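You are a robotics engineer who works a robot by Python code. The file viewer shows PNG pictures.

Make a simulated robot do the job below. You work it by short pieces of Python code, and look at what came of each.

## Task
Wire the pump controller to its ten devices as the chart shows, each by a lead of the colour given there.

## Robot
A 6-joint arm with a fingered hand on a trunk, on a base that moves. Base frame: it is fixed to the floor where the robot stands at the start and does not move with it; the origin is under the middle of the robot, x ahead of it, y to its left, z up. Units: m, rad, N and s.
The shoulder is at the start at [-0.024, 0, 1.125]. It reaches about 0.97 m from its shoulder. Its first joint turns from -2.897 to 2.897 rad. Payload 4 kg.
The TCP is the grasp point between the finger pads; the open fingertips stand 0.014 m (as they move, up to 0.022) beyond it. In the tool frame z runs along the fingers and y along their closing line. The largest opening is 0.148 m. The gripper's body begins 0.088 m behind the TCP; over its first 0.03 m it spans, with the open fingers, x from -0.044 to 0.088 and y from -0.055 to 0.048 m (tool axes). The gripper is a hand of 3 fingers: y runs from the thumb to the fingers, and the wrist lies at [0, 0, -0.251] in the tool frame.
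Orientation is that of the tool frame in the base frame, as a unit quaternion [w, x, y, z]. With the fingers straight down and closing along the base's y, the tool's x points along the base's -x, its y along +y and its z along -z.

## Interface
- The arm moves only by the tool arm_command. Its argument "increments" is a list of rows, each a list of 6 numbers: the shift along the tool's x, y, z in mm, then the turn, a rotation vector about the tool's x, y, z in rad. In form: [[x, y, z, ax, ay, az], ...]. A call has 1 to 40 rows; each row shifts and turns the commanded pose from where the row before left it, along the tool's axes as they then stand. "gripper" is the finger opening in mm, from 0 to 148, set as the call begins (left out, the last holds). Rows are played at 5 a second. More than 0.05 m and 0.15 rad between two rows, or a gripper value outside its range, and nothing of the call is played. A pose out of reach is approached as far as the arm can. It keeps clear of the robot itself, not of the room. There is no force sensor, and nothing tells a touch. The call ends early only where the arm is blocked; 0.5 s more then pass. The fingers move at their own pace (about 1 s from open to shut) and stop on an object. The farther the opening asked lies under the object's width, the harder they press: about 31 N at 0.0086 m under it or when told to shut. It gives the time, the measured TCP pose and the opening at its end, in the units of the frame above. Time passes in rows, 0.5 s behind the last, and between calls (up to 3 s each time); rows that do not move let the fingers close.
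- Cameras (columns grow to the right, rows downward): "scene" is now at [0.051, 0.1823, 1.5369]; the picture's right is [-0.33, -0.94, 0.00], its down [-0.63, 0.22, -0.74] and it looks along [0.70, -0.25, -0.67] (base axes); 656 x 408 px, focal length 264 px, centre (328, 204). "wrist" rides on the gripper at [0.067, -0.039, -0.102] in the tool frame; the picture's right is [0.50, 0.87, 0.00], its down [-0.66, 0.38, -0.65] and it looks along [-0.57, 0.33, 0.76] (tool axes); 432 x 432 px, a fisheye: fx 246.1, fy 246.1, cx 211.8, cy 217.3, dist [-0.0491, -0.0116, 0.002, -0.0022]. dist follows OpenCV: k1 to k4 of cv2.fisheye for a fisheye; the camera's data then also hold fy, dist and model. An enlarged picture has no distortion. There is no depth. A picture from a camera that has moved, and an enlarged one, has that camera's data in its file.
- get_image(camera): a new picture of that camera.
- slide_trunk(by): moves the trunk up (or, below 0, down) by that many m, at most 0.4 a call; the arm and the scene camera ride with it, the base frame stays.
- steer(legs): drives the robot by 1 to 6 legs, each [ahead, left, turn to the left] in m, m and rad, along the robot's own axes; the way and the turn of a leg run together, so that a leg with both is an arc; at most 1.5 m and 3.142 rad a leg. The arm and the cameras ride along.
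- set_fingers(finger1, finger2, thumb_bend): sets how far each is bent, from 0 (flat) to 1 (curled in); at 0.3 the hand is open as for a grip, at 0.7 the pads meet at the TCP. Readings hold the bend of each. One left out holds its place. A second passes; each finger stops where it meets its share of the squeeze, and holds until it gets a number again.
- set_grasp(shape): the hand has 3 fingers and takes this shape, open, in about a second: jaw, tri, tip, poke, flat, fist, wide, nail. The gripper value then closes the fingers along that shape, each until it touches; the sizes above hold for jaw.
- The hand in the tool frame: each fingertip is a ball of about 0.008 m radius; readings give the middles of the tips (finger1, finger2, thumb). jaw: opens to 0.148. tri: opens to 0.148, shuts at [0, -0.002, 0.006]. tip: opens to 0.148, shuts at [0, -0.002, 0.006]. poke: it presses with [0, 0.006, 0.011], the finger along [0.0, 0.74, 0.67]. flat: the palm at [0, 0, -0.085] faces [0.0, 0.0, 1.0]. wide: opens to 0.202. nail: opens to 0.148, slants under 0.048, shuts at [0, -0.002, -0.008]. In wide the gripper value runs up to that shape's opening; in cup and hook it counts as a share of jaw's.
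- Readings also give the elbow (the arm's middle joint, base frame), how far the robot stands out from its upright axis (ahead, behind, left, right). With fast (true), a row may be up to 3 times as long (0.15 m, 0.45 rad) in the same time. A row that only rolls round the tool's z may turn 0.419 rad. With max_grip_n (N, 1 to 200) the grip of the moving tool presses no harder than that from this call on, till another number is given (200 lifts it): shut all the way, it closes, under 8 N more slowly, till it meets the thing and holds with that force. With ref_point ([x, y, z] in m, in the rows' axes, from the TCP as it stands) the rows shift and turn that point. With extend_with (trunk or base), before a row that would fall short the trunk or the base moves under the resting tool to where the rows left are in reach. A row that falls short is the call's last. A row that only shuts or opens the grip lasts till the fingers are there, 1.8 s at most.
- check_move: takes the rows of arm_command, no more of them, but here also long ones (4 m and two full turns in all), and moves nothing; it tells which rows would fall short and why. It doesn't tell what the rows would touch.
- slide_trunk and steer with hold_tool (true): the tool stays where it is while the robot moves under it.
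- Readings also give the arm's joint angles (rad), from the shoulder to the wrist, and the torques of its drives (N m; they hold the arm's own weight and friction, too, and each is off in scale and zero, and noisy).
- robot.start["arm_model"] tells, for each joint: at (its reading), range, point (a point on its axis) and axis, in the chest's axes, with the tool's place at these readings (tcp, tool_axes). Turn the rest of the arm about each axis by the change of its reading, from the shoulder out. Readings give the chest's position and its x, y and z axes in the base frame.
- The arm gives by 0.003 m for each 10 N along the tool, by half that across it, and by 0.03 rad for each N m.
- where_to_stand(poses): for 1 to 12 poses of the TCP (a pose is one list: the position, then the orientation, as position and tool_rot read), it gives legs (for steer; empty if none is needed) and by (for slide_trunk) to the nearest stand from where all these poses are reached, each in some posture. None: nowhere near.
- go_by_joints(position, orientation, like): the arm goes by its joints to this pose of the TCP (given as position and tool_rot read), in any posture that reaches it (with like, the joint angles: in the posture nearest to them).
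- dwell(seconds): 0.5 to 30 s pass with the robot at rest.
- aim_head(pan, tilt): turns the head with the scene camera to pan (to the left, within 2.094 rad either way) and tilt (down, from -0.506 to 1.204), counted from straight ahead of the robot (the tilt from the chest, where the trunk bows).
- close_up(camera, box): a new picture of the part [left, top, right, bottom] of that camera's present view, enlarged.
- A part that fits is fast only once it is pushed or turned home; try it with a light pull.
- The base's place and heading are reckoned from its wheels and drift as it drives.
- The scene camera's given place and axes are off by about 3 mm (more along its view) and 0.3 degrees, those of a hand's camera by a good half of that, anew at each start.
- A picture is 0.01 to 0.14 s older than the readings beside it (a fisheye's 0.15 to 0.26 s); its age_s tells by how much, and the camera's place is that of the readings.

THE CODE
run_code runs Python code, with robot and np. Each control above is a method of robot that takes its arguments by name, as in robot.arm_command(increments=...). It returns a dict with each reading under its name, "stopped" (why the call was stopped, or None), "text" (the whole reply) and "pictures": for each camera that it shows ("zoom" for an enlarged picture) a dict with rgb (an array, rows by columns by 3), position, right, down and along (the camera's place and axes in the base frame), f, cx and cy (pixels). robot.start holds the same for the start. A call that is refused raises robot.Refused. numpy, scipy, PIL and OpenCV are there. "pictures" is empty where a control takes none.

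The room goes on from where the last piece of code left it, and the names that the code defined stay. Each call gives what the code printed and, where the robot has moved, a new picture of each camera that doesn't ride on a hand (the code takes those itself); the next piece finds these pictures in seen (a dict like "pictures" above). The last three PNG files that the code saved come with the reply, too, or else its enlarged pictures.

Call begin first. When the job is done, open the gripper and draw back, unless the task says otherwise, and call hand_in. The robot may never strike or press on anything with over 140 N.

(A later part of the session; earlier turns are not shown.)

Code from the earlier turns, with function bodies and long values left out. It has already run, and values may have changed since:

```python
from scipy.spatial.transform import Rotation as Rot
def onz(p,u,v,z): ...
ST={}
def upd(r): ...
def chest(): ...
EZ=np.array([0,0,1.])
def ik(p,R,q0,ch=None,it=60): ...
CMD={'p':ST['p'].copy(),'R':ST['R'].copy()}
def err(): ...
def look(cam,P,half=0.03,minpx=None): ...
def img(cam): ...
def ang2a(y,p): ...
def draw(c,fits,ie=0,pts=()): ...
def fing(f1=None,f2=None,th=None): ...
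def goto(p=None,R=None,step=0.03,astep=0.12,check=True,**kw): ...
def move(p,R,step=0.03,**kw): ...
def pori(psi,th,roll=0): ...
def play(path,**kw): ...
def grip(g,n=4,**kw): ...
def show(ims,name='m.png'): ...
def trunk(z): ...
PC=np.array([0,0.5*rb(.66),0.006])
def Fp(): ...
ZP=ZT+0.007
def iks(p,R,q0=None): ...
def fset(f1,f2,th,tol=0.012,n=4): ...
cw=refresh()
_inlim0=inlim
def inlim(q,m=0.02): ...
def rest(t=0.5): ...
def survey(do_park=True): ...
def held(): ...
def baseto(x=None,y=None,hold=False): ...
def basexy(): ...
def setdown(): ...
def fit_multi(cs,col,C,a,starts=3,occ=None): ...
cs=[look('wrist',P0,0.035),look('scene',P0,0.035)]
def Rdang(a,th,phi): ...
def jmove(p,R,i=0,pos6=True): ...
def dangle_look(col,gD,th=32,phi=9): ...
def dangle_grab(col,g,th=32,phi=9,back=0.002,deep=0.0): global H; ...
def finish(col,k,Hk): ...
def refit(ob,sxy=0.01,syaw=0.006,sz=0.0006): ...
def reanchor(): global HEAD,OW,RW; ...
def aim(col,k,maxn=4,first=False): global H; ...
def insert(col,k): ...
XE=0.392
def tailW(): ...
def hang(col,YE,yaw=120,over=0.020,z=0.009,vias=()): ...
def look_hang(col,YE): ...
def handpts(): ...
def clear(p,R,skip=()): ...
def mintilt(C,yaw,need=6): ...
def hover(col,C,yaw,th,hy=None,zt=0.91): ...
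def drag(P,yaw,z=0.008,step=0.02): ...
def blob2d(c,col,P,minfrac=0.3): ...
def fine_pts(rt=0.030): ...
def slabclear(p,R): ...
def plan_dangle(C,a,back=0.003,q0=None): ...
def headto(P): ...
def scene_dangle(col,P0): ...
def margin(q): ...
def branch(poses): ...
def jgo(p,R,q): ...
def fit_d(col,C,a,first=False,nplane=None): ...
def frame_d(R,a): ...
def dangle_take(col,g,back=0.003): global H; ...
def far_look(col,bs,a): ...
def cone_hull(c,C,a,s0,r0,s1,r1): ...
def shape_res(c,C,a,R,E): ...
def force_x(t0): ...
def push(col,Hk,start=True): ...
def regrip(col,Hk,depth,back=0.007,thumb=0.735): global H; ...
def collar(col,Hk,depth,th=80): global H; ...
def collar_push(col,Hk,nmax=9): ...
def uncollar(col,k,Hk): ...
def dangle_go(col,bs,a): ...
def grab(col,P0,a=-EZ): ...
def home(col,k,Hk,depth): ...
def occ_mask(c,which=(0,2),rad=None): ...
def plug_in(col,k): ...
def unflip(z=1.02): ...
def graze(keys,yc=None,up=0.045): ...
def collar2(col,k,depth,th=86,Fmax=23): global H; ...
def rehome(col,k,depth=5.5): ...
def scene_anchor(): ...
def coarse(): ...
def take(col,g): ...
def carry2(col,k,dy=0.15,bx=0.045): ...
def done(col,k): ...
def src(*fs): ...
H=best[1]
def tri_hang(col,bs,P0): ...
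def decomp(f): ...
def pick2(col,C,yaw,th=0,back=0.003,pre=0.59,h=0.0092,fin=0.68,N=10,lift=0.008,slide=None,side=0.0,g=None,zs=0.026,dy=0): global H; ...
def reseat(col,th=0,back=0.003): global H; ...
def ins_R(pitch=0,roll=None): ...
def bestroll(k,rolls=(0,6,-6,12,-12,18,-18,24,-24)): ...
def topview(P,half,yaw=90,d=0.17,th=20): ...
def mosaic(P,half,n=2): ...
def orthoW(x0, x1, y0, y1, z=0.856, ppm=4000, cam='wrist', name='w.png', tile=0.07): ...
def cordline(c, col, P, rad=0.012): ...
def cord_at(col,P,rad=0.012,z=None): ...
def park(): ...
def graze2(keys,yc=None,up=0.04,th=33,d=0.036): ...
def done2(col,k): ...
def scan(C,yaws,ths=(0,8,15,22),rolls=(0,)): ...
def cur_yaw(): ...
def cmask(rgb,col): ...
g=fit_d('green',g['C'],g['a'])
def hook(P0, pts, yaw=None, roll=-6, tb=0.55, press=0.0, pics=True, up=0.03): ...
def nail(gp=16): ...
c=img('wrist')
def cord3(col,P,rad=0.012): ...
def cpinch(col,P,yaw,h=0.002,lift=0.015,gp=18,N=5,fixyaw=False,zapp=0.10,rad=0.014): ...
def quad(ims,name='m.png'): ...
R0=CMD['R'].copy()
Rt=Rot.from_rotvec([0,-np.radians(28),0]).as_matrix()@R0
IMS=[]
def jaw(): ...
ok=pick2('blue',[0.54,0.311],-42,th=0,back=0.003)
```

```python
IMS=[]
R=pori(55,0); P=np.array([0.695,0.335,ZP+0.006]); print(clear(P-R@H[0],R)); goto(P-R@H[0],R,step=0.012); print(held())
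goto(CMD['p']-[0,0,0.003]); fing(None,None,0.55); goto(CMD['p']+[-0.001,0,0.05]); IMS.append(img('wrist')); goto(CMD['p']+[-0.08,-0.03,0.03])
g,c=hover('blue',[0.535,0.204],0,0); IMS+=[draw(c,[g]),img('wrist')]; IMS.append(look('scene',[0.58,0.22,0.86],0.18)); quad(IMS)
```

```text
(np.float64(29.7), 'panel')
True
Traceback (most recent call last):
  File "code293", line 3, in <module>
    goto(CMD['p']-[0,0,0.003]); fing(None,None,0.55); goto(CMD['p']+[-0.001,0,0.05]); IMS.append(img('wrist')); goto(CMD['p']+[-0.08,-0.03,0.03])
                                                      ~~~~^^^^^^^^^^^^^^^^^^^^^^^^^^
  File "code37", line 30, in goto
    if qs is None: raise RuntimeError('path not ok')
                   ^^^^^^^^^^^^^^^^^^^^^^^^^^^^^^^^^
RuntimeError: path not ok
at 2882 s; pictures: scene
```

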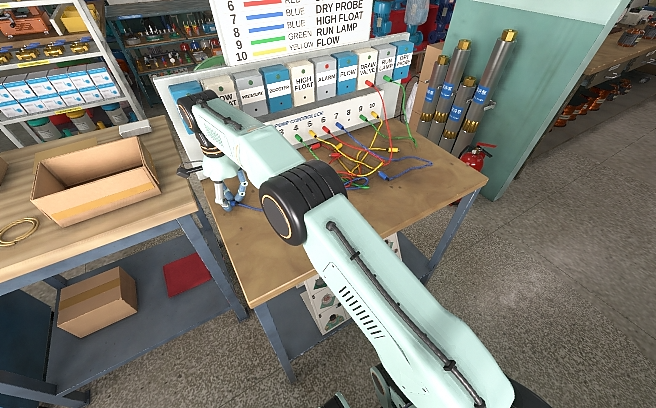

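```python
IMS=[]
R=Rot.from_rotvec([0,-0.15,0]).as_matrix()@CMD['R']
goto(CMD['p']+[-0.001,0,0.04],R); IMS.append(img('wrist')); goto(CMD['p']+[-0.08,-0.03,0.03])
g,c=hover('blue',[0.535,0.204],0,0); IMS+=[draw(c,[g]),img('wrist')]; IMS.append(look('scene',[0.58,0.22,0.86],0.18)); quad(IMS)
```

```text
hover C [0.5759 0.2263 0.8703] yaw -55.9 pitch -14.1 n 53 med 8.67
Traceback (most recent call last):
  File "code294", line 4, in <module>
    g,c=hover('blue',[0.535,0.204],0,0); IMS+=[draw(c,[g]),img('wrist')]; IMS.append(look('scene',[0.58,0.22,0.86],0.18)); quad(IMS)
        ~~~~~^^^^^^^^^^^^^^^^^^^^^^^^^^
  File "code161", line 14, in hover
    return _hover0(col,C,yaw,th,hy,zt)
  File "code69", line 14, in hover
    if g['n']<45 or g['med']>0.6: show([draw(c,[g]),img('wrist')]); raise RuntimeError('bad fit')
                                                                    ^^^^^^^^^^^^^^^^^^^^^^^^^^^^^
RuntimeError: bad fit
at 2887 s; pictures: scene, m.png
```

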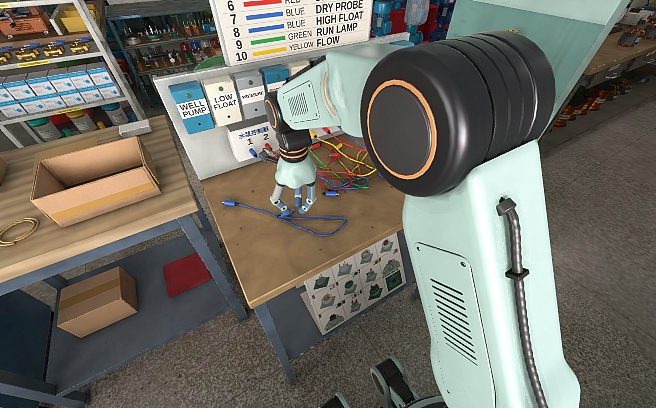

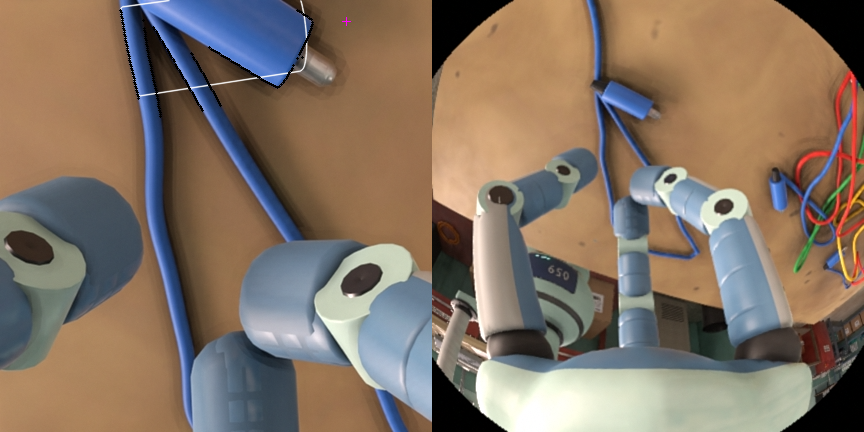

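```python
IMS=[]
c=img('wrist'); C=onz(c,197,101,ZP); print(C)
g,c=hover('blue',C,-88,0,hy=-73); IMS.append(draw(c,[g]))
ok=pick2('blue',None,None,g=g,dy=max(0,-73-g['yaw']),back=0.001); print(ok,cur_yaw()); show(IMS)
```

```text
[0.5775 0.2243 0.8563]
hover C [0.5763 0.2236 0.8547] yaw -90.1 pitch 0.2 n 79 med 0.16
 down err [ 1.2 -0.5  1.9]
pick True z 2.5 th_rel 5.2 beta -0.4 th(0.9 -11.7 3.2) f2(-7.0 12.6 6.5) f1(7.8 12.1 6.9) [11.2 11.3 10.4] [10.  12.  11.4]
True -72.49519421706448
at 2898 s; pictures: scene, m.png
```

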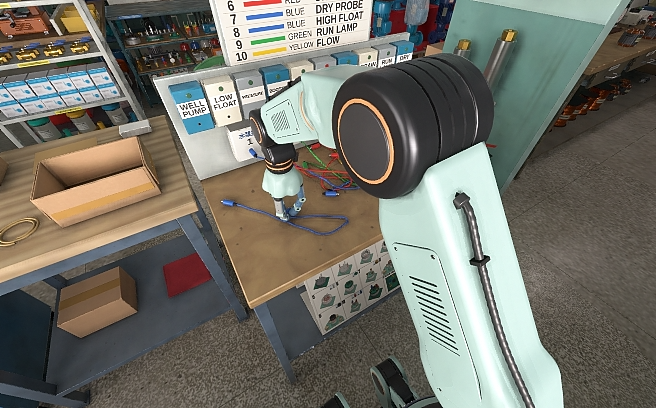

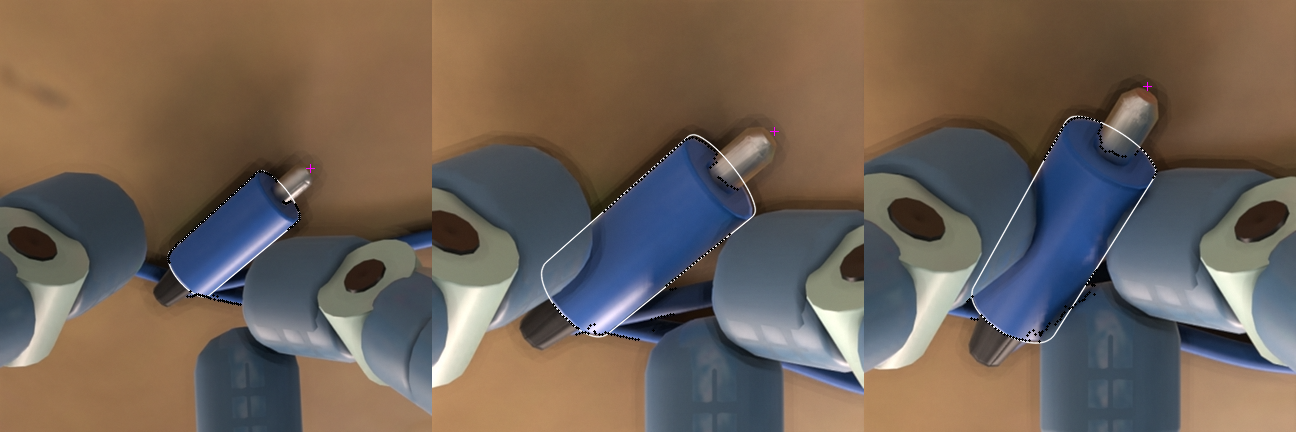

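```python
IMS=[]
for v in [(0.55,0.17,-75,0.014),(0.47,0.03,-90,0.014),(0.445,-0.12,-110,0.012)]:
    drag(v[:2],v[2],v[3]); print(v,held(),np.round(ST['q'],2))
    if not held(): break
headto([0.5,0.1]); IMS.append(look('scene',[0.52,0.12,0.86],0.22))
if held():
    drag([0.40,-0.06],-115,0.008); a=ang2a(np.radians(-115),0); drag((np.array([XE-0.022,-0.005,0])+a*0.025)[:2],-115,0.004); print(held(),np.round(tailW(),3),np.round(ST['q'],2))
    IMS.append(look('scene',[0.52,0.12,0.86],0.22))
IMS.append(img('wrist')); quad(IMS)
```

```text
(0.55, 0.17, -75, 0.014) False [ 0.01  0.29  0.    1.65 -0.1   0.99  2.94]
at 2902 s; pictures: scene, m.png
```

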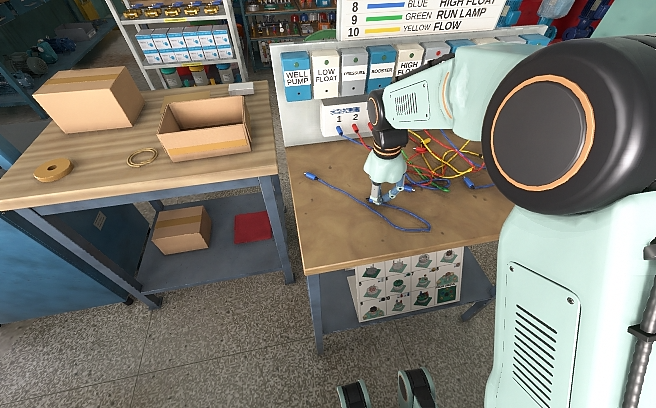

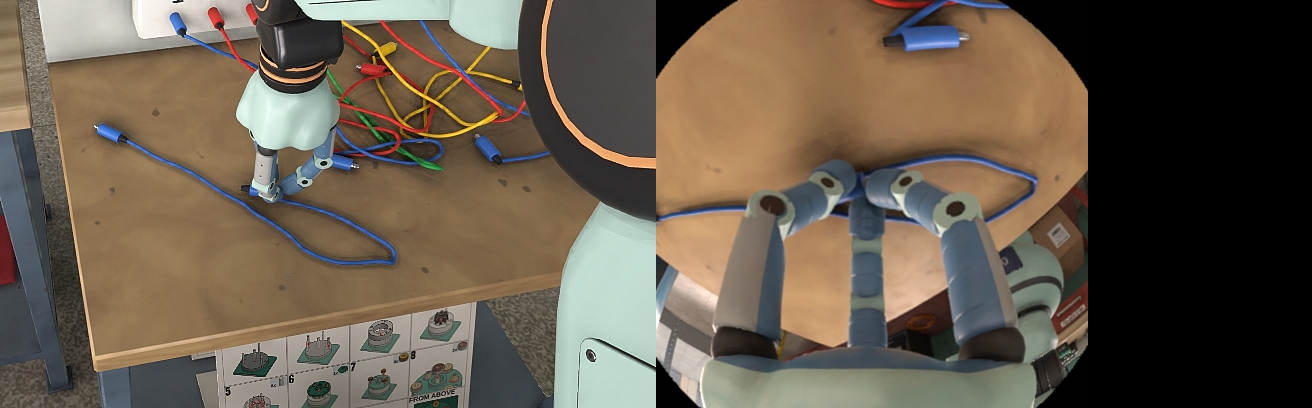

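```python
IMS=[]
fing(None,None,0.55); goto(CMD['p']+[0,0,0.09]); move([0.50,0.14,0.985],pori(0,8)); move([0.44,0.10,0.985],pori(0,8)); rest(); orthoW(0.42,0.62,0.0,0.24,ppm=3500)
```

```text
at 2909 s; pictures: scene, w.png
```

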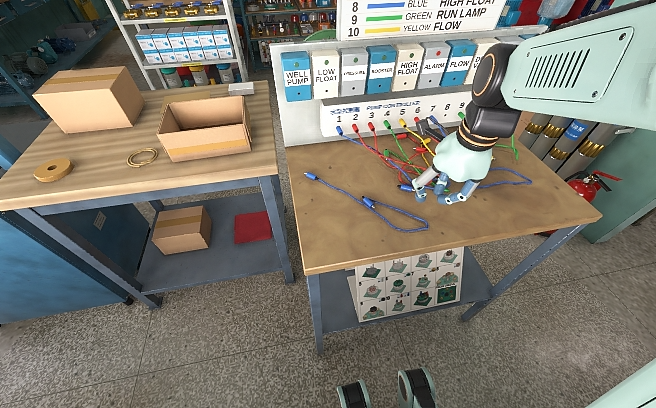

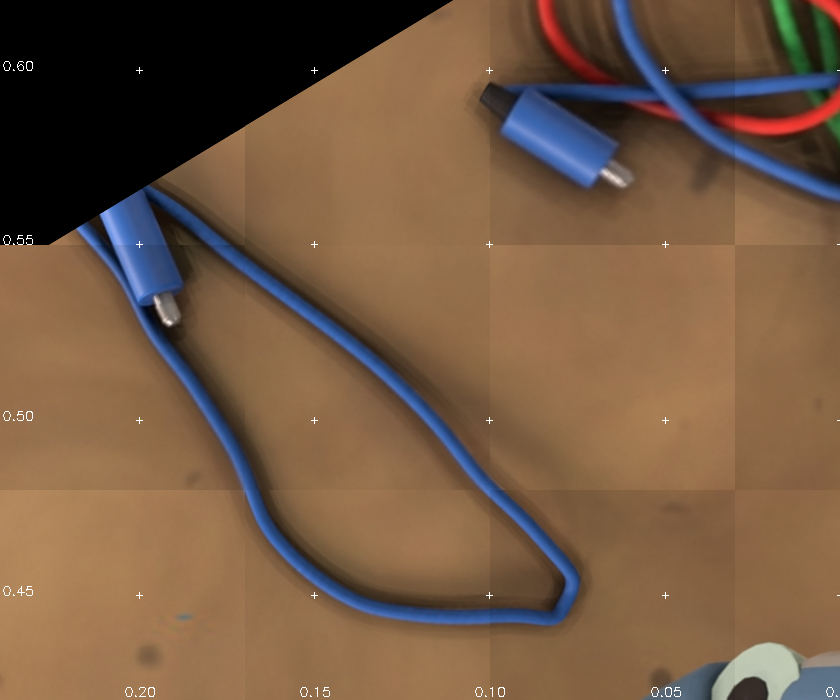

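```python
IMS=[]
move([0.50,0.14,0.985],pori(120,0))
cpinch('blue',[0.524,0.143],232,h=0.004,lift=0.02); IMS.append(img('wrist')); show(IMS,'g.png'); IMS=[]
def yawto(p,yaw,step=0.015,dy=8):
    # straight move with the hand upright, turning the stated way round
    q=ST['q']; y0=np.degrees(np.arctan2(CMD['R'][1,0],CMD['R'][0,0])); ye=90-np.degrees(q[0]+q[6]+q[4]*np.cos(q[5])); y0+=360*round((ye-y0)/360)
    p0=CMD['p'].copy(); p=np.array(p,float); nn=int(max(np.linalg.norm(p-p0)/step,abs(yaw-y0)/dy))+1; R0=CMD['R']; path=[]
    for i in range(1,nn+1):
        s=i/nn; path.append((p0+(p-p0)*s,Rot.from_rotvec(EZ*np.radians(yaw-y0)*s).as_matrix()@R0))
    for pp,RR in path:
        q,e=ik(pp,RR,q)
        if e>1e-3 or not inlim(q) or clear(pp,RR)[0]<2: raise RuntimeError('yawto not ok %s %s'%(np.round(q,2),clear(pp,RR)))
    play(path)
goto(CMD['p']+[0,0,0.12],step=0.012); rest(); IMS.append(look('scene',[0.52,0.14,0.9],0.16))
yawto([0.46,0.08,0.99],20); rest(); IMS.append(look('scene',[0.50,0.14,0.9],0.2)); IMS.append(img('wrist')); quad(IMS)
```

```text
cord [0.5242 0.1428 0.8533] yaw -128 dia 4.14
   by width [0.5244 0.1438 0.8513] h 2.0
 cord [0.5242 0.1441 0.8513] yaw -129 dia 3.90
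   by width [0.5242 0.1441 0.8513] h 2.0
 down [ 0.5 -1.1  0.5] [8.1 8.5 7.9]
 shut [7.6 7.8 8.5]
at 2942 s; pictures: scene, g.png, m.png
```

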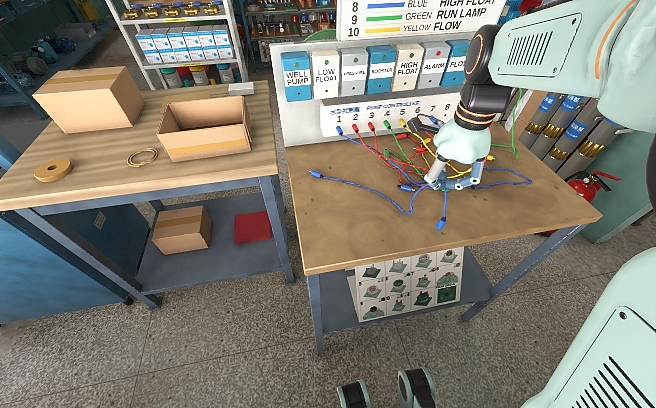

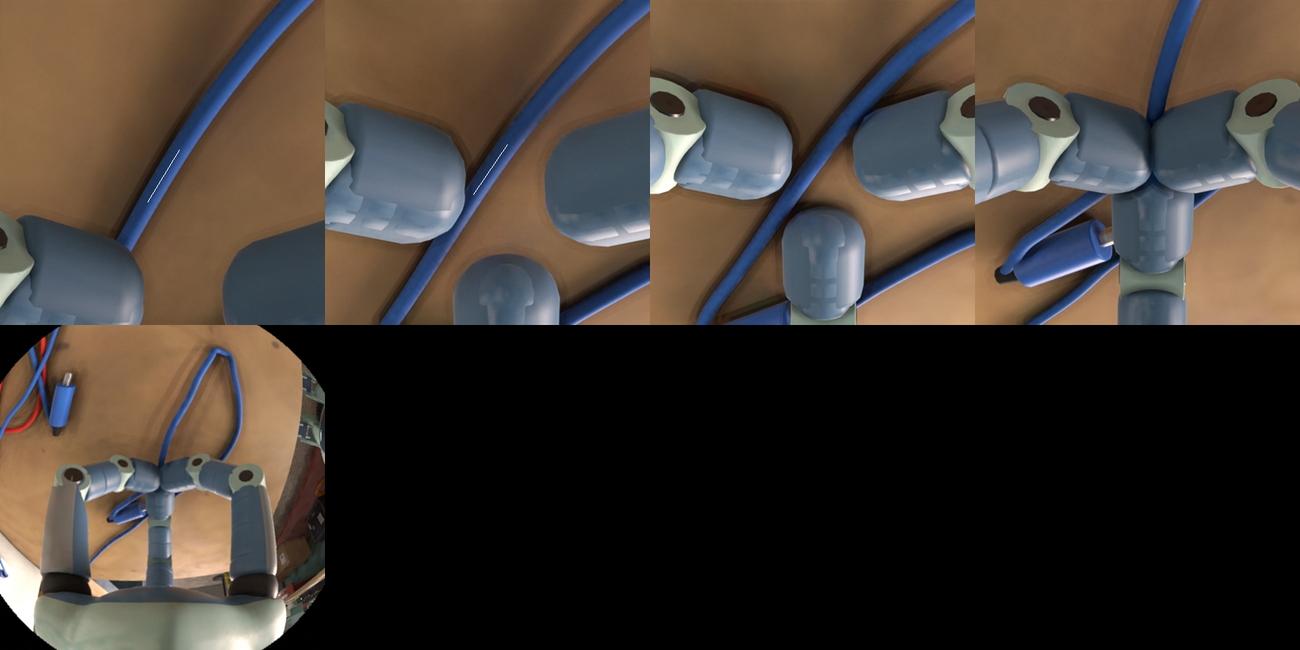

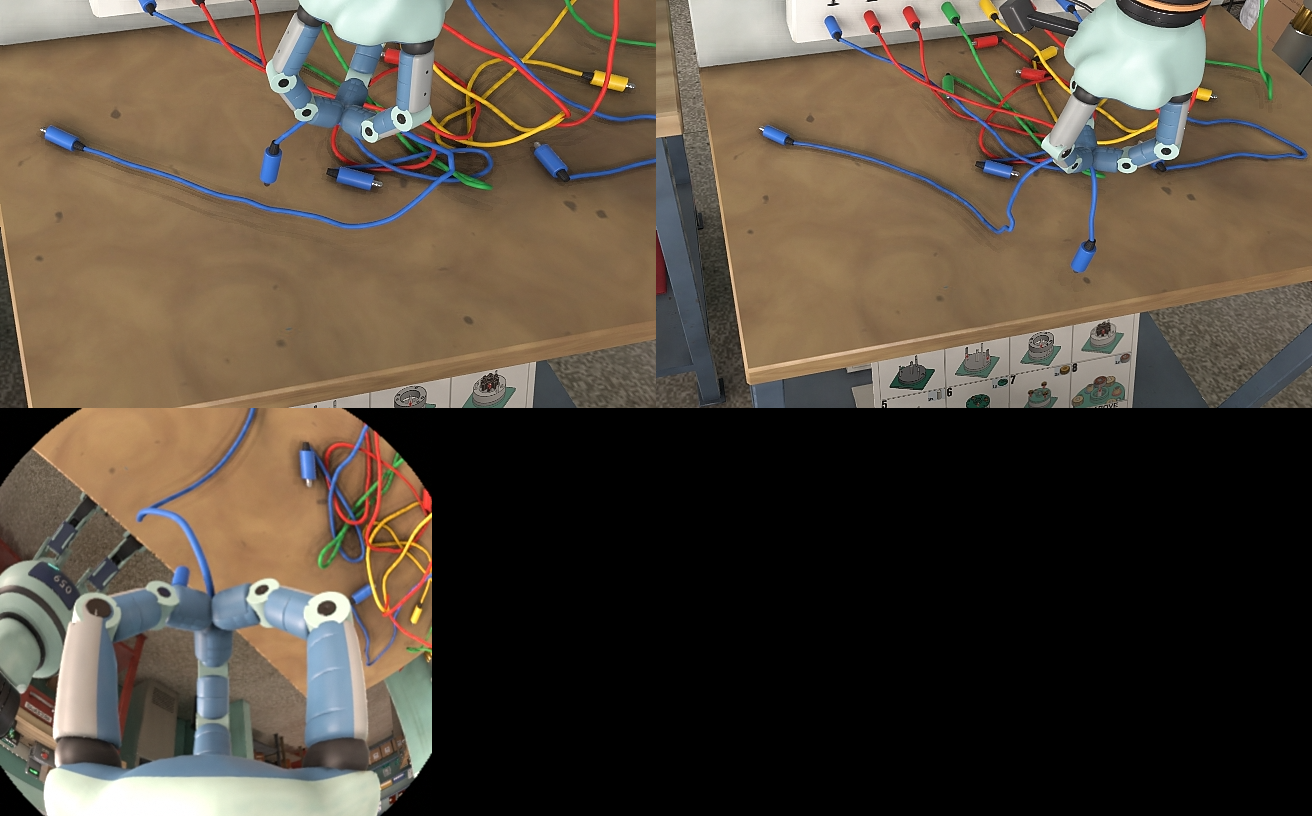

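```python
IMS=[]
baseto(-0.02,0.2,hold=True); headto([0.45,0.05])
yawto([0.405,0.0,0.96],10); yawto([0.405,-0.025,0.90],10,step=0.01); yawto([0.425,-0.025,0.856],10,step=0.008); rest(); IMS.append(look('scene',[0.47,0.1,0.84],0.22))
goto(CMD['p']+[0,0,-0.004],step=0.004,check=False); grip(12); upd(robot.dwell(seconds=1.5)); IMS.append(look('scene',[0.47,0.1,0.84],0.22)); IMS.append(img('wrist')); quad(IMS)
```

```text
at 2959 s; pictures: scene, m.png
```

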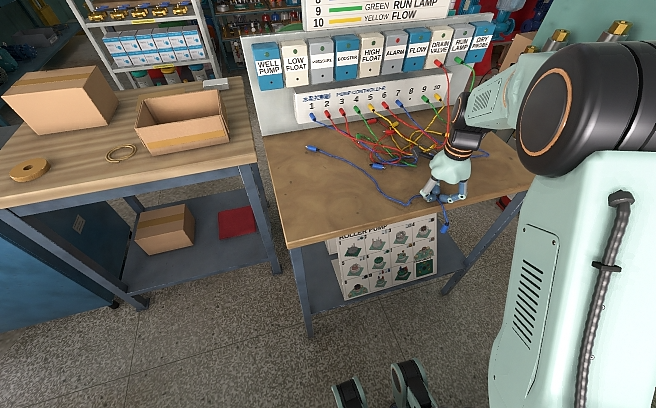

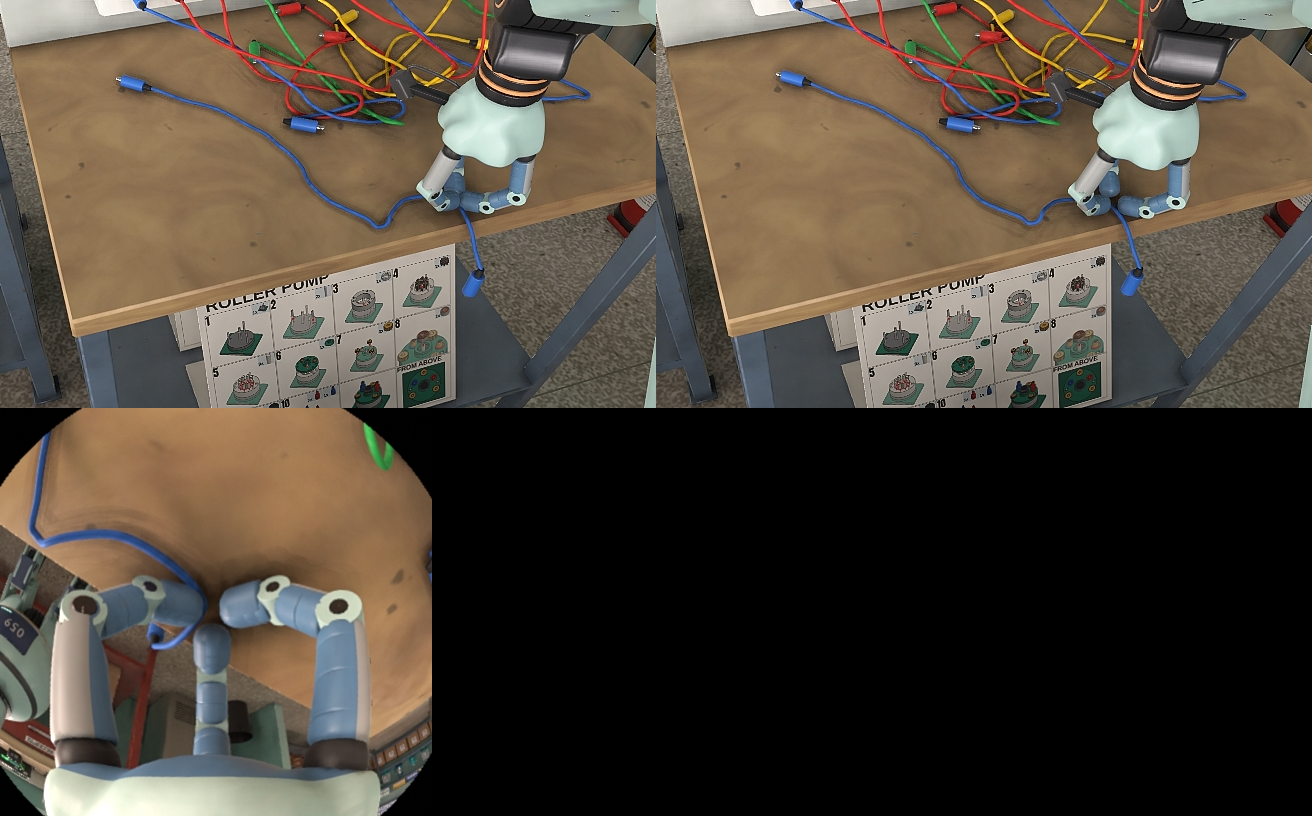

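```python
IMS=[]
grip(0,max_grip_n=5); goto(CMD['p']+[0,0,0.004],check=False); yawto([0.462,-0.012,0.853],25,step=0.006); rest(); IMS.append(look('scene',[0.45,0.05,0.84],0.16)); IMS.append(img('wrist'))
grip(28); goto(CMD['p']-ST['R'][:,1]*0.004+[0,0,0.002],check=False); rest(); IMS.append(img('wrist'))
IMS.append(look('scene',[0.45,0.05,0.84],0.16)); quad(IMS)
```

```text
at 2967 s; pictures: scene, m.png
```

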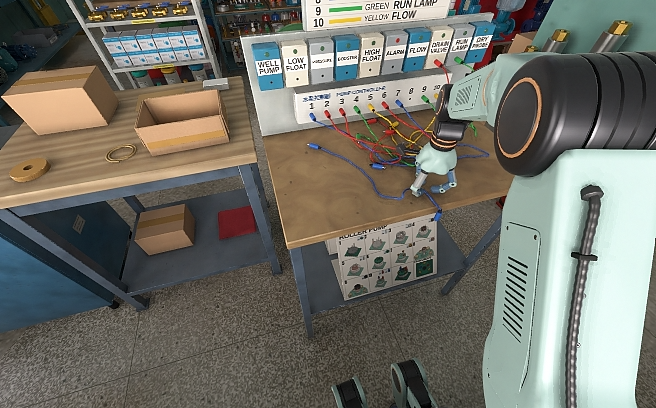

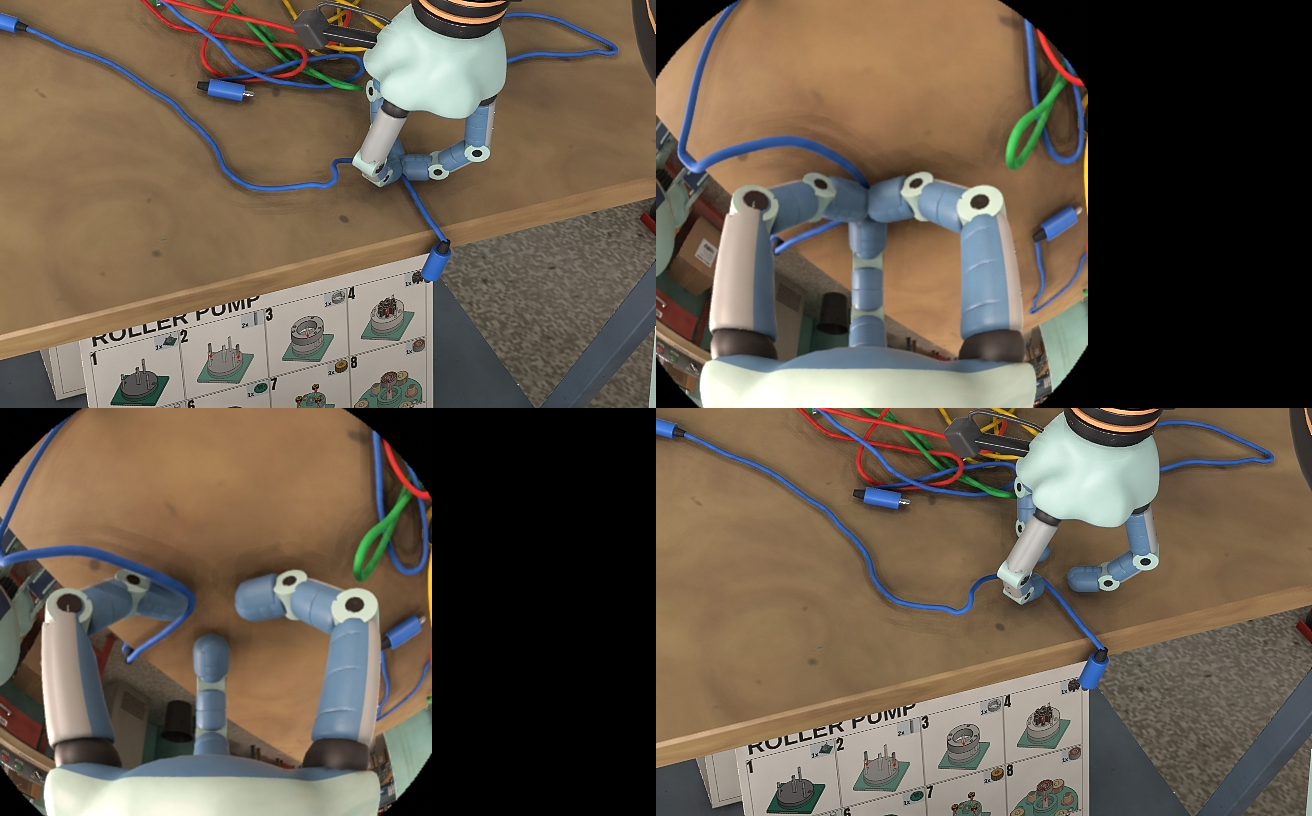

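```python
IMS=[]
goto(CMD['p']+[0,0,0.016],step=0.008); grip(70); rest(); IMS.append(img('wrist')); goto(CMD['p']+[0,0,0.025],step=0.006); rest(); IMS.append(img('wrist')); IMS.append(look('scene',[0.45,0.05,0.84],0.16)); quad(IMS)
```

```text
at 2972 s; pictures: scene, m.png
```

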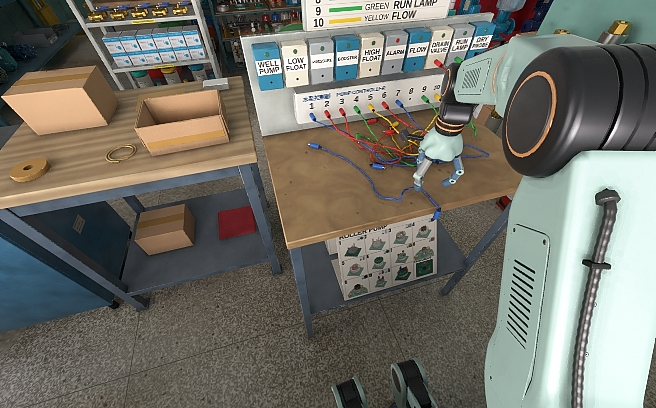

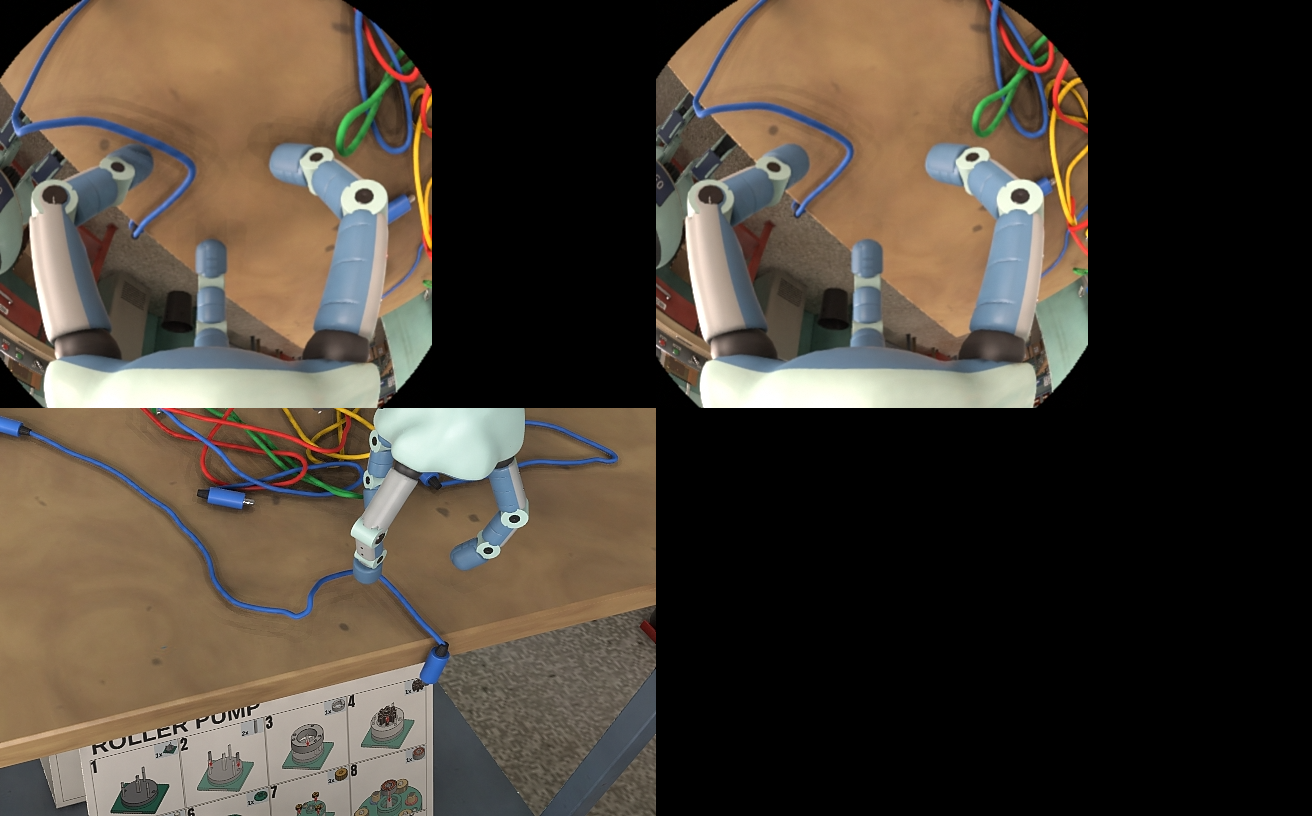

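```python
IMS=[]
goto(CMD['p']+[0,0,0.05]); jaw(); baseto(-0.10,0.17); print(basexy())
P0=np.array([0.376,-0.03,0.825]); headto(P0); bs=scene_dangle('blue',P0); bs['P']=bs['o']+bs['d']*((XE-0.018)-bs['o'][0])/bs['d'][0]; print(bs['P'])
g=dangle_go('blue',bs,-EZ); print(plan_dangle(g['C'],g['a'])[:3]); IMS.append(img('wrist')); show(IMS)
```

```text
[-0.1018  0.1705]
[ 0.374  -0.0005  0.8396]
 plan 37 0 4.8 margin 0.07 [ 0.55 -0.02  0.    2.45 -0.99 -0.6  -0.93]
 tri [ 0.3885 -0.0135  0.823 ] miss 2.0 [ 0.04 -0.01 -1.  ]
 fit True [ 0.3833 -0.0139  0.8275] [ 0.01  0.   -1.  ] 150/158 standoff 8.7
(37, 8, np.float64(-3.1453830109305825))
at 2992 s; pictures: scene, m.png
```

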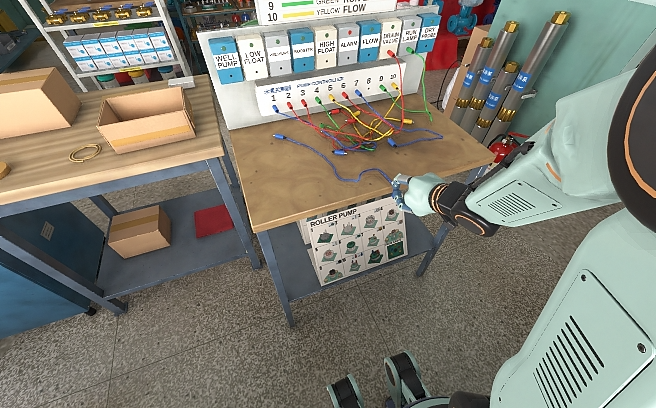

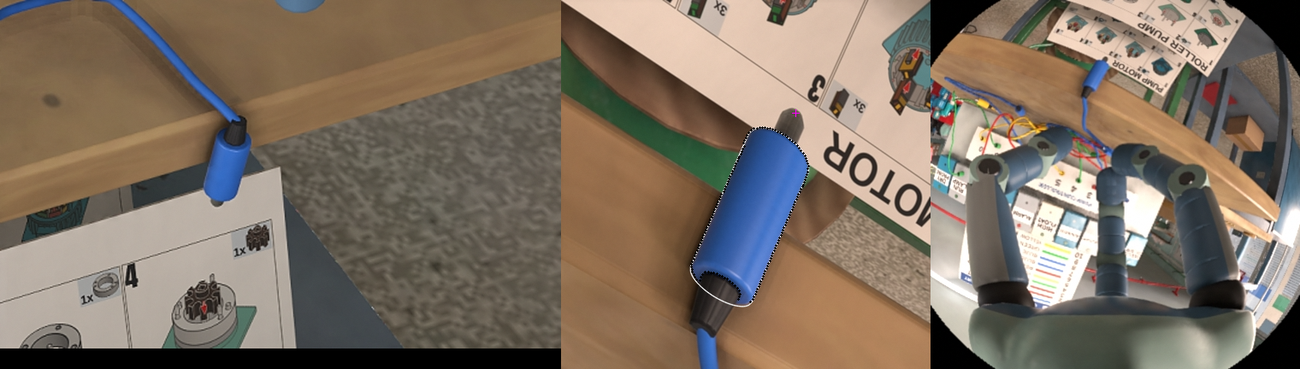

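```python
IMS=[]
def nip(col,g,pull=(-0.03,0,-0.025),short=0.0055):
    a=g['a']; th,phi,cl,R,p=plan_dangle(g['C'],a,0.0); lat,n_=frame_d(R,a); off=np.array([-short,0,0])
    goto(p+off+lat*0.007-n_*0.04,R); goto(p+off+lat*0.005-n_*0.015,R,step=0.01); rest(); g=fit_d(col,g['C'],a); p=g['C']-R@PC; e=0.7*(CMD['p']-ST['p'])
    for i in range(8):
        if slabclear(p+off+lat*0.002,R)>1: break
        off[0]-=0.001
    print(' off',off,slabclear(p+off+lat*0.002,R))
    goto(p+off+lat*0.002+e,R,step=0.004,check=False,max_grip_n=10); fing(None,None,0.62); fing(None,None,0.68); print(' held',held(),np.round(err()[0],1))
    goto(CMD['p']+np.array(pull)*[0.5,0,0.2],step=0.004); goto(CMD['p']+np.array(pull)*[0.5,0,0.8],step=0.005); print(' held',held()); IMS.append(look('wrist',ST['p']+ST['R']@PC,0.04))
    C=ST['p']+ST['R']@PC; fing(None,None,0.55); goto(CMD['p']+lat*0.005-n_*0.03,step=0.01); upd(robot.dwell(seconds=1.5)); return C
C=nip('blue',g); g=fit_d('blue',C+[0.005,0,-0.005],-EZ,first=True); print(plan_dangle(g['C'],g['a'])[:3]); IMS.append(img('wrist')); show(IMS)
```

```text
fit True [ 0.3842 -0.0138  0.8266] [ 0.02  0.01 -1.  ] 167/179 standoff 7.8
 off [-0.0055  0.      0.    ] 1.6928266902994735
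 held True [-0.5  0.5 -1.2]
 held False
 fit True [ 0.384  -0.0116  0.8239] [-0.01  0.   -1.  ] 135/147 standoff 8.0
(37, 8, np.float64(-3.852174519544662))
at 3004 s; pictures: scene, m.png
```

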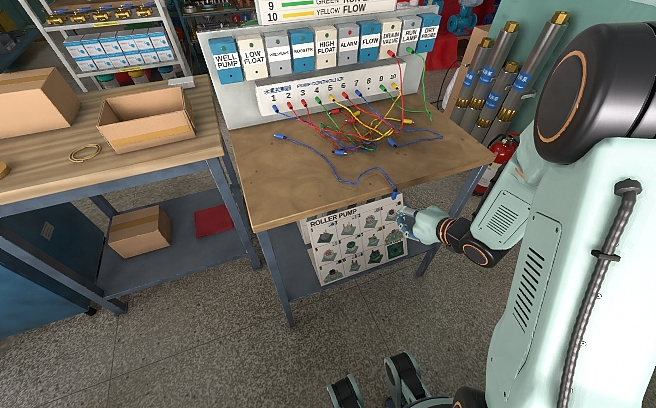

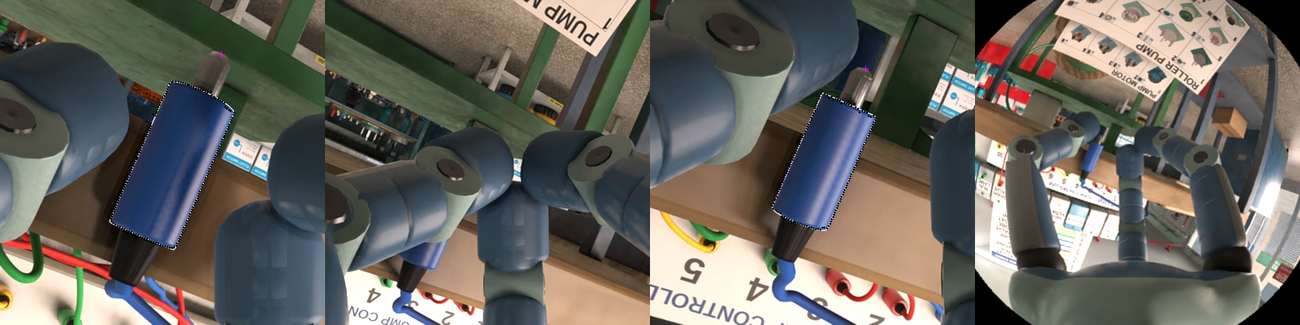

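```python
IMS=[]
def nip(col,g,pull=(-0.03,0,-0.025),th=3,phi=0,back=0.001):
    a=g['a']; R=Rdang(a,th,phi); lat,n_=frame_d(R,a); p=g['C']-a*back-R@PC; off=np.zeros(3)
    print(' slab',slabclear(p+lat*0.002,R)); goto(p+lat*0.007-n_*0.045,R); goto(p+lat*0.005-n_*0.018,R,step=0.01); rest(); g=fit_d(col,g['C'],a); p=g['C']-a*back-R@PC; e=0.7*(CMD['p']-ST['p'])
    for i in range(8):
        if slabclear(p+off+lat*0.002,R)>0.3: break
        off[0]-=0.0007
    print(' off',off,slabclear(p+off+lat*0.002,R))
    goto(p+off+lat*0.002+e,R,step=0.004,check=False,max_grip_n=10); fing(None,None,0.62); fing(None,None,0.68); print(' held',held(),np.round(err()[0],1))
    goto(CMD['p']+np.array(pull)*[0.5,0,0.2],step=0.004); goto(CMD['p']+np.array(pull)*[0.5,0,0.8],step=0.005); print(' held',held()); IMS.append(look('wrist',ST['p']+ST['R']@PC,0.04))
    C=ST['p']+ST['R']@PC; fing(None,None,0.55); goto(CMD['p']+lat*0.005-n_*0.03,step=0.01); upd(robot.dwell(seconds=1.5)); return C
C=nip('blue',g); g=fit_d('blue',C+[0.005,0,-0.005],-EZ,first=True); print(plan_dangle(g['C'],g['a'])[:3]); IMS.append(img('wrist')); show(IMS)
```

```text
slab -1.4030996489589522
 fit True [ 0.3802 -0.0115  0.8229] [-0.06 -0.01 -1.  ] 158/179 standoff 11.8
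 off [0. 0. 0.] 2.406924642295869
 held True [-0.2 -0.5 -0.3]
 held True
 fit False [ 0.3554 -0.01    0.7924] [ 0.  0. -1.] 0/0 standoff 36.6
(37, 0, np.float64(25.624051340284886))
at 3018 s; pictures: scene, m.png
```

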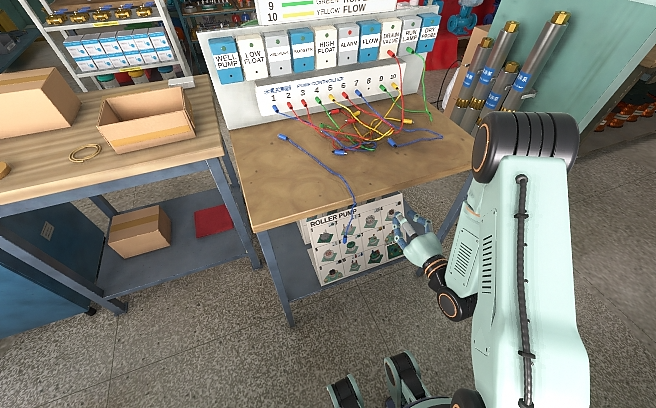

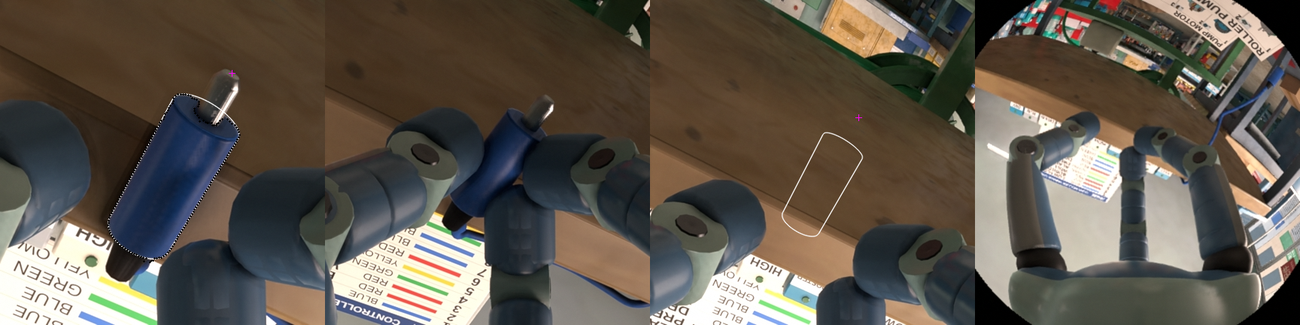

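```python
IMS=[]
goto(CMD['p']+[-0.03,-0.02,0]); goto([0.30,-0.03,0.93],pori(180,-45) if False else CMD['R']); baseto(-0.11,0.32); print(basexy())
P0=np.array([0.368,0.13,0.68]); headto(P0); bs=scene_dangle('blue',P0); bs['P']=bs['o']+bs['d']*((XE-0.022)-bs['o'][0])/bs['d'][0]; print(bs['P'])
show(IMS)
```

```text
Traceback (most recent call last):
  File "code305", line 2, in <module>
    goto(CMD['p']+[-0.03,-0.02,0]); goto([0.30,-0.03,0.93],pori(180,-45) if False else CMD['R']); baseto(-0.11,0.32); print(basexy())
                                    ~~~~^^^^^^^^^^^^^^^^^^^^^^^^^^^^^^^^^^^^^^^^^^^^^^^^^^^^^^^^
  File "code37", line 30, in goto
    if qs is None: raise RuntimeError('path not ok')
                   ^^^^^^^^^^^^^^^^^^^^^^^^^^^^^^^^^
RuntimeError: path not ok
at 3019 s; pictures: scene
```

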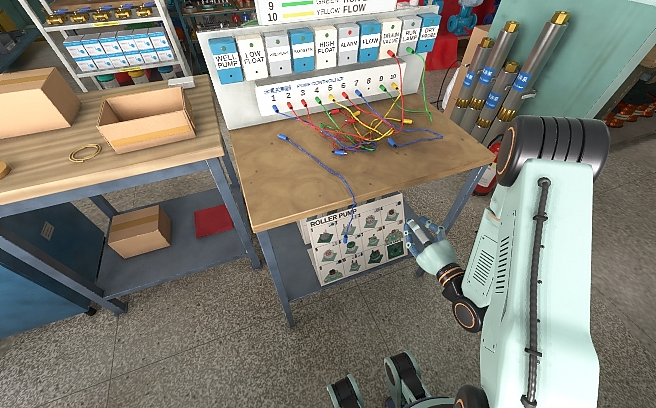

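```python
IMS=[]; print(np.round(CMD['p'],3),np.round(ST['q'],2))
baseto(-0.11,0.31); print(basexy(),np.round(CMD['p'],3))
P0=np.array([0.368,0.13,0.68]); headto(P0); bs=scene_dangle('blue',P0); print(bs and bs['P'])
IMS.append(img('wrist')); show(IMS)
```

```text
[ 0.285 -0.014  0.8  ] [ 0.74  0.83  0.    2.52 -0.77 -1.87 -1.71]
[-0.1045  0.3125] [0.277 0.131 0.799]
[0.374  0.1503 0.681 ]
at 3021 s; pictures: scene, m.png
```

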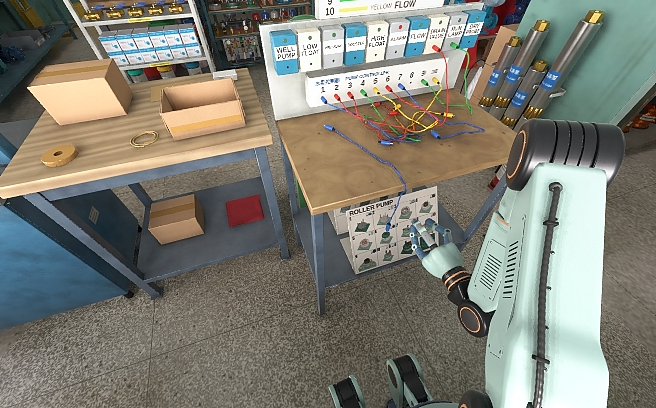

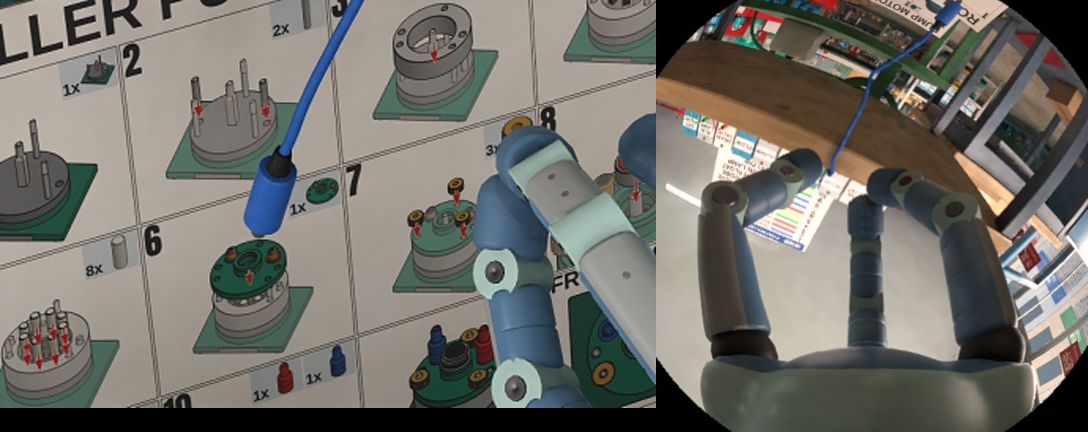

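```python
IMS=[]
bs['P']=bs['o']+bs['d']*((XE-0.012)-bs['o'][0])/bs['d'][0]; print(bs['P'])
P=bs['P']; th,phi,cl,R,p=plan_dangle(np.array([min(P[0],XE-0.016),P[1],P[2]]),-EZ); pre=P-R@np.array([0.028,-0.022,0.075]); print(np.round(pre,3))
goto(pre+[-0.01,0,0.03],R); g=far_look('blue',bs,-EZ)
cw=img('wrist'); cs=img('scene'); show([IMS[-1],cw,cs])
```

```text
[0.38   0.1454 0.6711]
[0.337 0.167 0.739]
Traceback (most recent call last):
  File "code307", line 4, in <module>
    goto(pre+[-0.01,0,0.03],R); g=far_look('blue',bs,-EZ)
    ~~~~^^^^^^^^^^^^^^^^^^^^^^
  File "code37", line 30, in goto
    if qs is None: raise RuntimeError('path not ok')
                   ^^^^^^^^^^^^^^^^^^^^^^^^^^^^^^^^^
RuntimeError: path not ok
at 3021 s; pictures: none, as the robot has not moved
```

```python
print(np.round(ST['q'],2),chest()[0]); decomp(_inlim0); decomp(margin); decomp(inlim)
print([(j['range']) for j in robot.start['arm_model']['joints']] if 'joints' in robot.start['arm_model'] else robot.start['arm_model'].keys())
for dx,dy,dz in ((0,0,0),(0,-0.06,0),(0,0,-0.05),(0,-0.06,-0.05),(0,0,0.05)):
    d=np.array([dx,dy,dz]); print(d,[np.round(s,2).tolist() for s in iks(pre+d,R)],[np.round(s,2).tolist() for s in iks(p+d,R)])
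```

```text
[ 0.74  0.83  0.    2.52 -0.77 -1.87 -1.71] [-0.172   0.3119  0.9808]

4: q IDX [] RNG IDX 0 [] m <+> <>> all ()0 pop_jump_if_false q IDX [] RNG IDX 1 [] m <-> <<> all ()0 return_value

1: min q IDX [] RNG IDX 0 [] <-> min ()0 RNG IDX 1 [] q IDX [] <-> min ()0 abs q 5 [] ()1 0.8 <*> ()3 return_value

3: _inlim0 q, m ()2 pop_jump_if_false q 1 [] -0.2 <>> return_value
dict_keys(['at', 'range', 'point', 'axis', 'slides', 'tcp', 'tool_axes'])
[0 0 0] [[0.46, 0.52, 0.0, 2.42, -0.52, -0.96, -1.46], [0.46, 0.52, 0.0, 2.42, 2.63, 0.96, 1.68]] [[0.44, 0.72, 0.0, 2.25, -0.48, -0.98, -1.48], [0.44, 0.72, 0.0, 2.25, 2.66, 0.98, 1.66]]
[ 0.   -0.06  0.  ] [[0.61, 0.55, 0.0, 2.33, -0.71, -0.93, -1.38], [0.61, 0.55, 0.0, 2.33, 2.43, 0.93, 1.76]] [[0.57, 0.75, 0.0, 2.16, -0.65, -0.94, -1.41], [0.57, 0.75, 0.0, 2.16, 2.49, 0.94, 1.73]]
[ 0.    0.   -0.05] [[0.45, 0.68, 0.0, 2.37, -0.47, -1.05, -1.53], [0.45, 0.68, 0.0, 2.37, 2.67, 1.05, 1.61]] [[0.42, 0.87, 0.0, 2.18, -0.45, -1.05, -1.53], [0.42, 0.87, 0.0, 2.18, 2.7, 1.05, 1.62]]
[ 0.   -0.06 -0.05] [[0.6, 0.7, 0.0, 2.28, -0.65, -1.0, -1.46], [0.6, 0.7, 0.0, 2.28, 2.49, 1.0, 1.68]] [[0.56, 0.89, 0.0, 2.09, -0.61, -0.99, -1.46], [0.56, 0.89, 0.0, 2.09, 2.53, 0.99, 1.68]]
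[0.   0.   0.05] [[0.48, 0.36, 0.0, 2.45, -0.59, -0.84, -1.37], [0.47, 0.36, 0.0, 2.45, 2.55, 0.84, 1.77]] [[0.45, 0.57, 0.0, 2.3, -0.53, -0.9, -1.42], [0.45, 0.57, 0.0, 2.3, 2.62, 0.9, 1.72]]
at 3021 s; pictures: none, as the robot has not moved
```

```python
IMS=[]
q=[s for s in iks(pre+[-0.005,-0.01,0.01],R) if s[5]<0][0]; jgo(pre+[-0.005,-0.01,0.01],R,q); g=far_look('blue',bs,-EZ)
cw=img('wrist'); cs=img('scene'); show([IMS[-1],cw,cs])
```

```text
tri [0.3963 0.1315 0.6451] miss 0.9 [ 0.02  0.01 -1.  ]
 fit True [0.3929 0.1312 0.6493] [-0.03  0.04 -1.  ] 123/156 standoff -0.9
at 3026 s; pictures: scene, m.png
```

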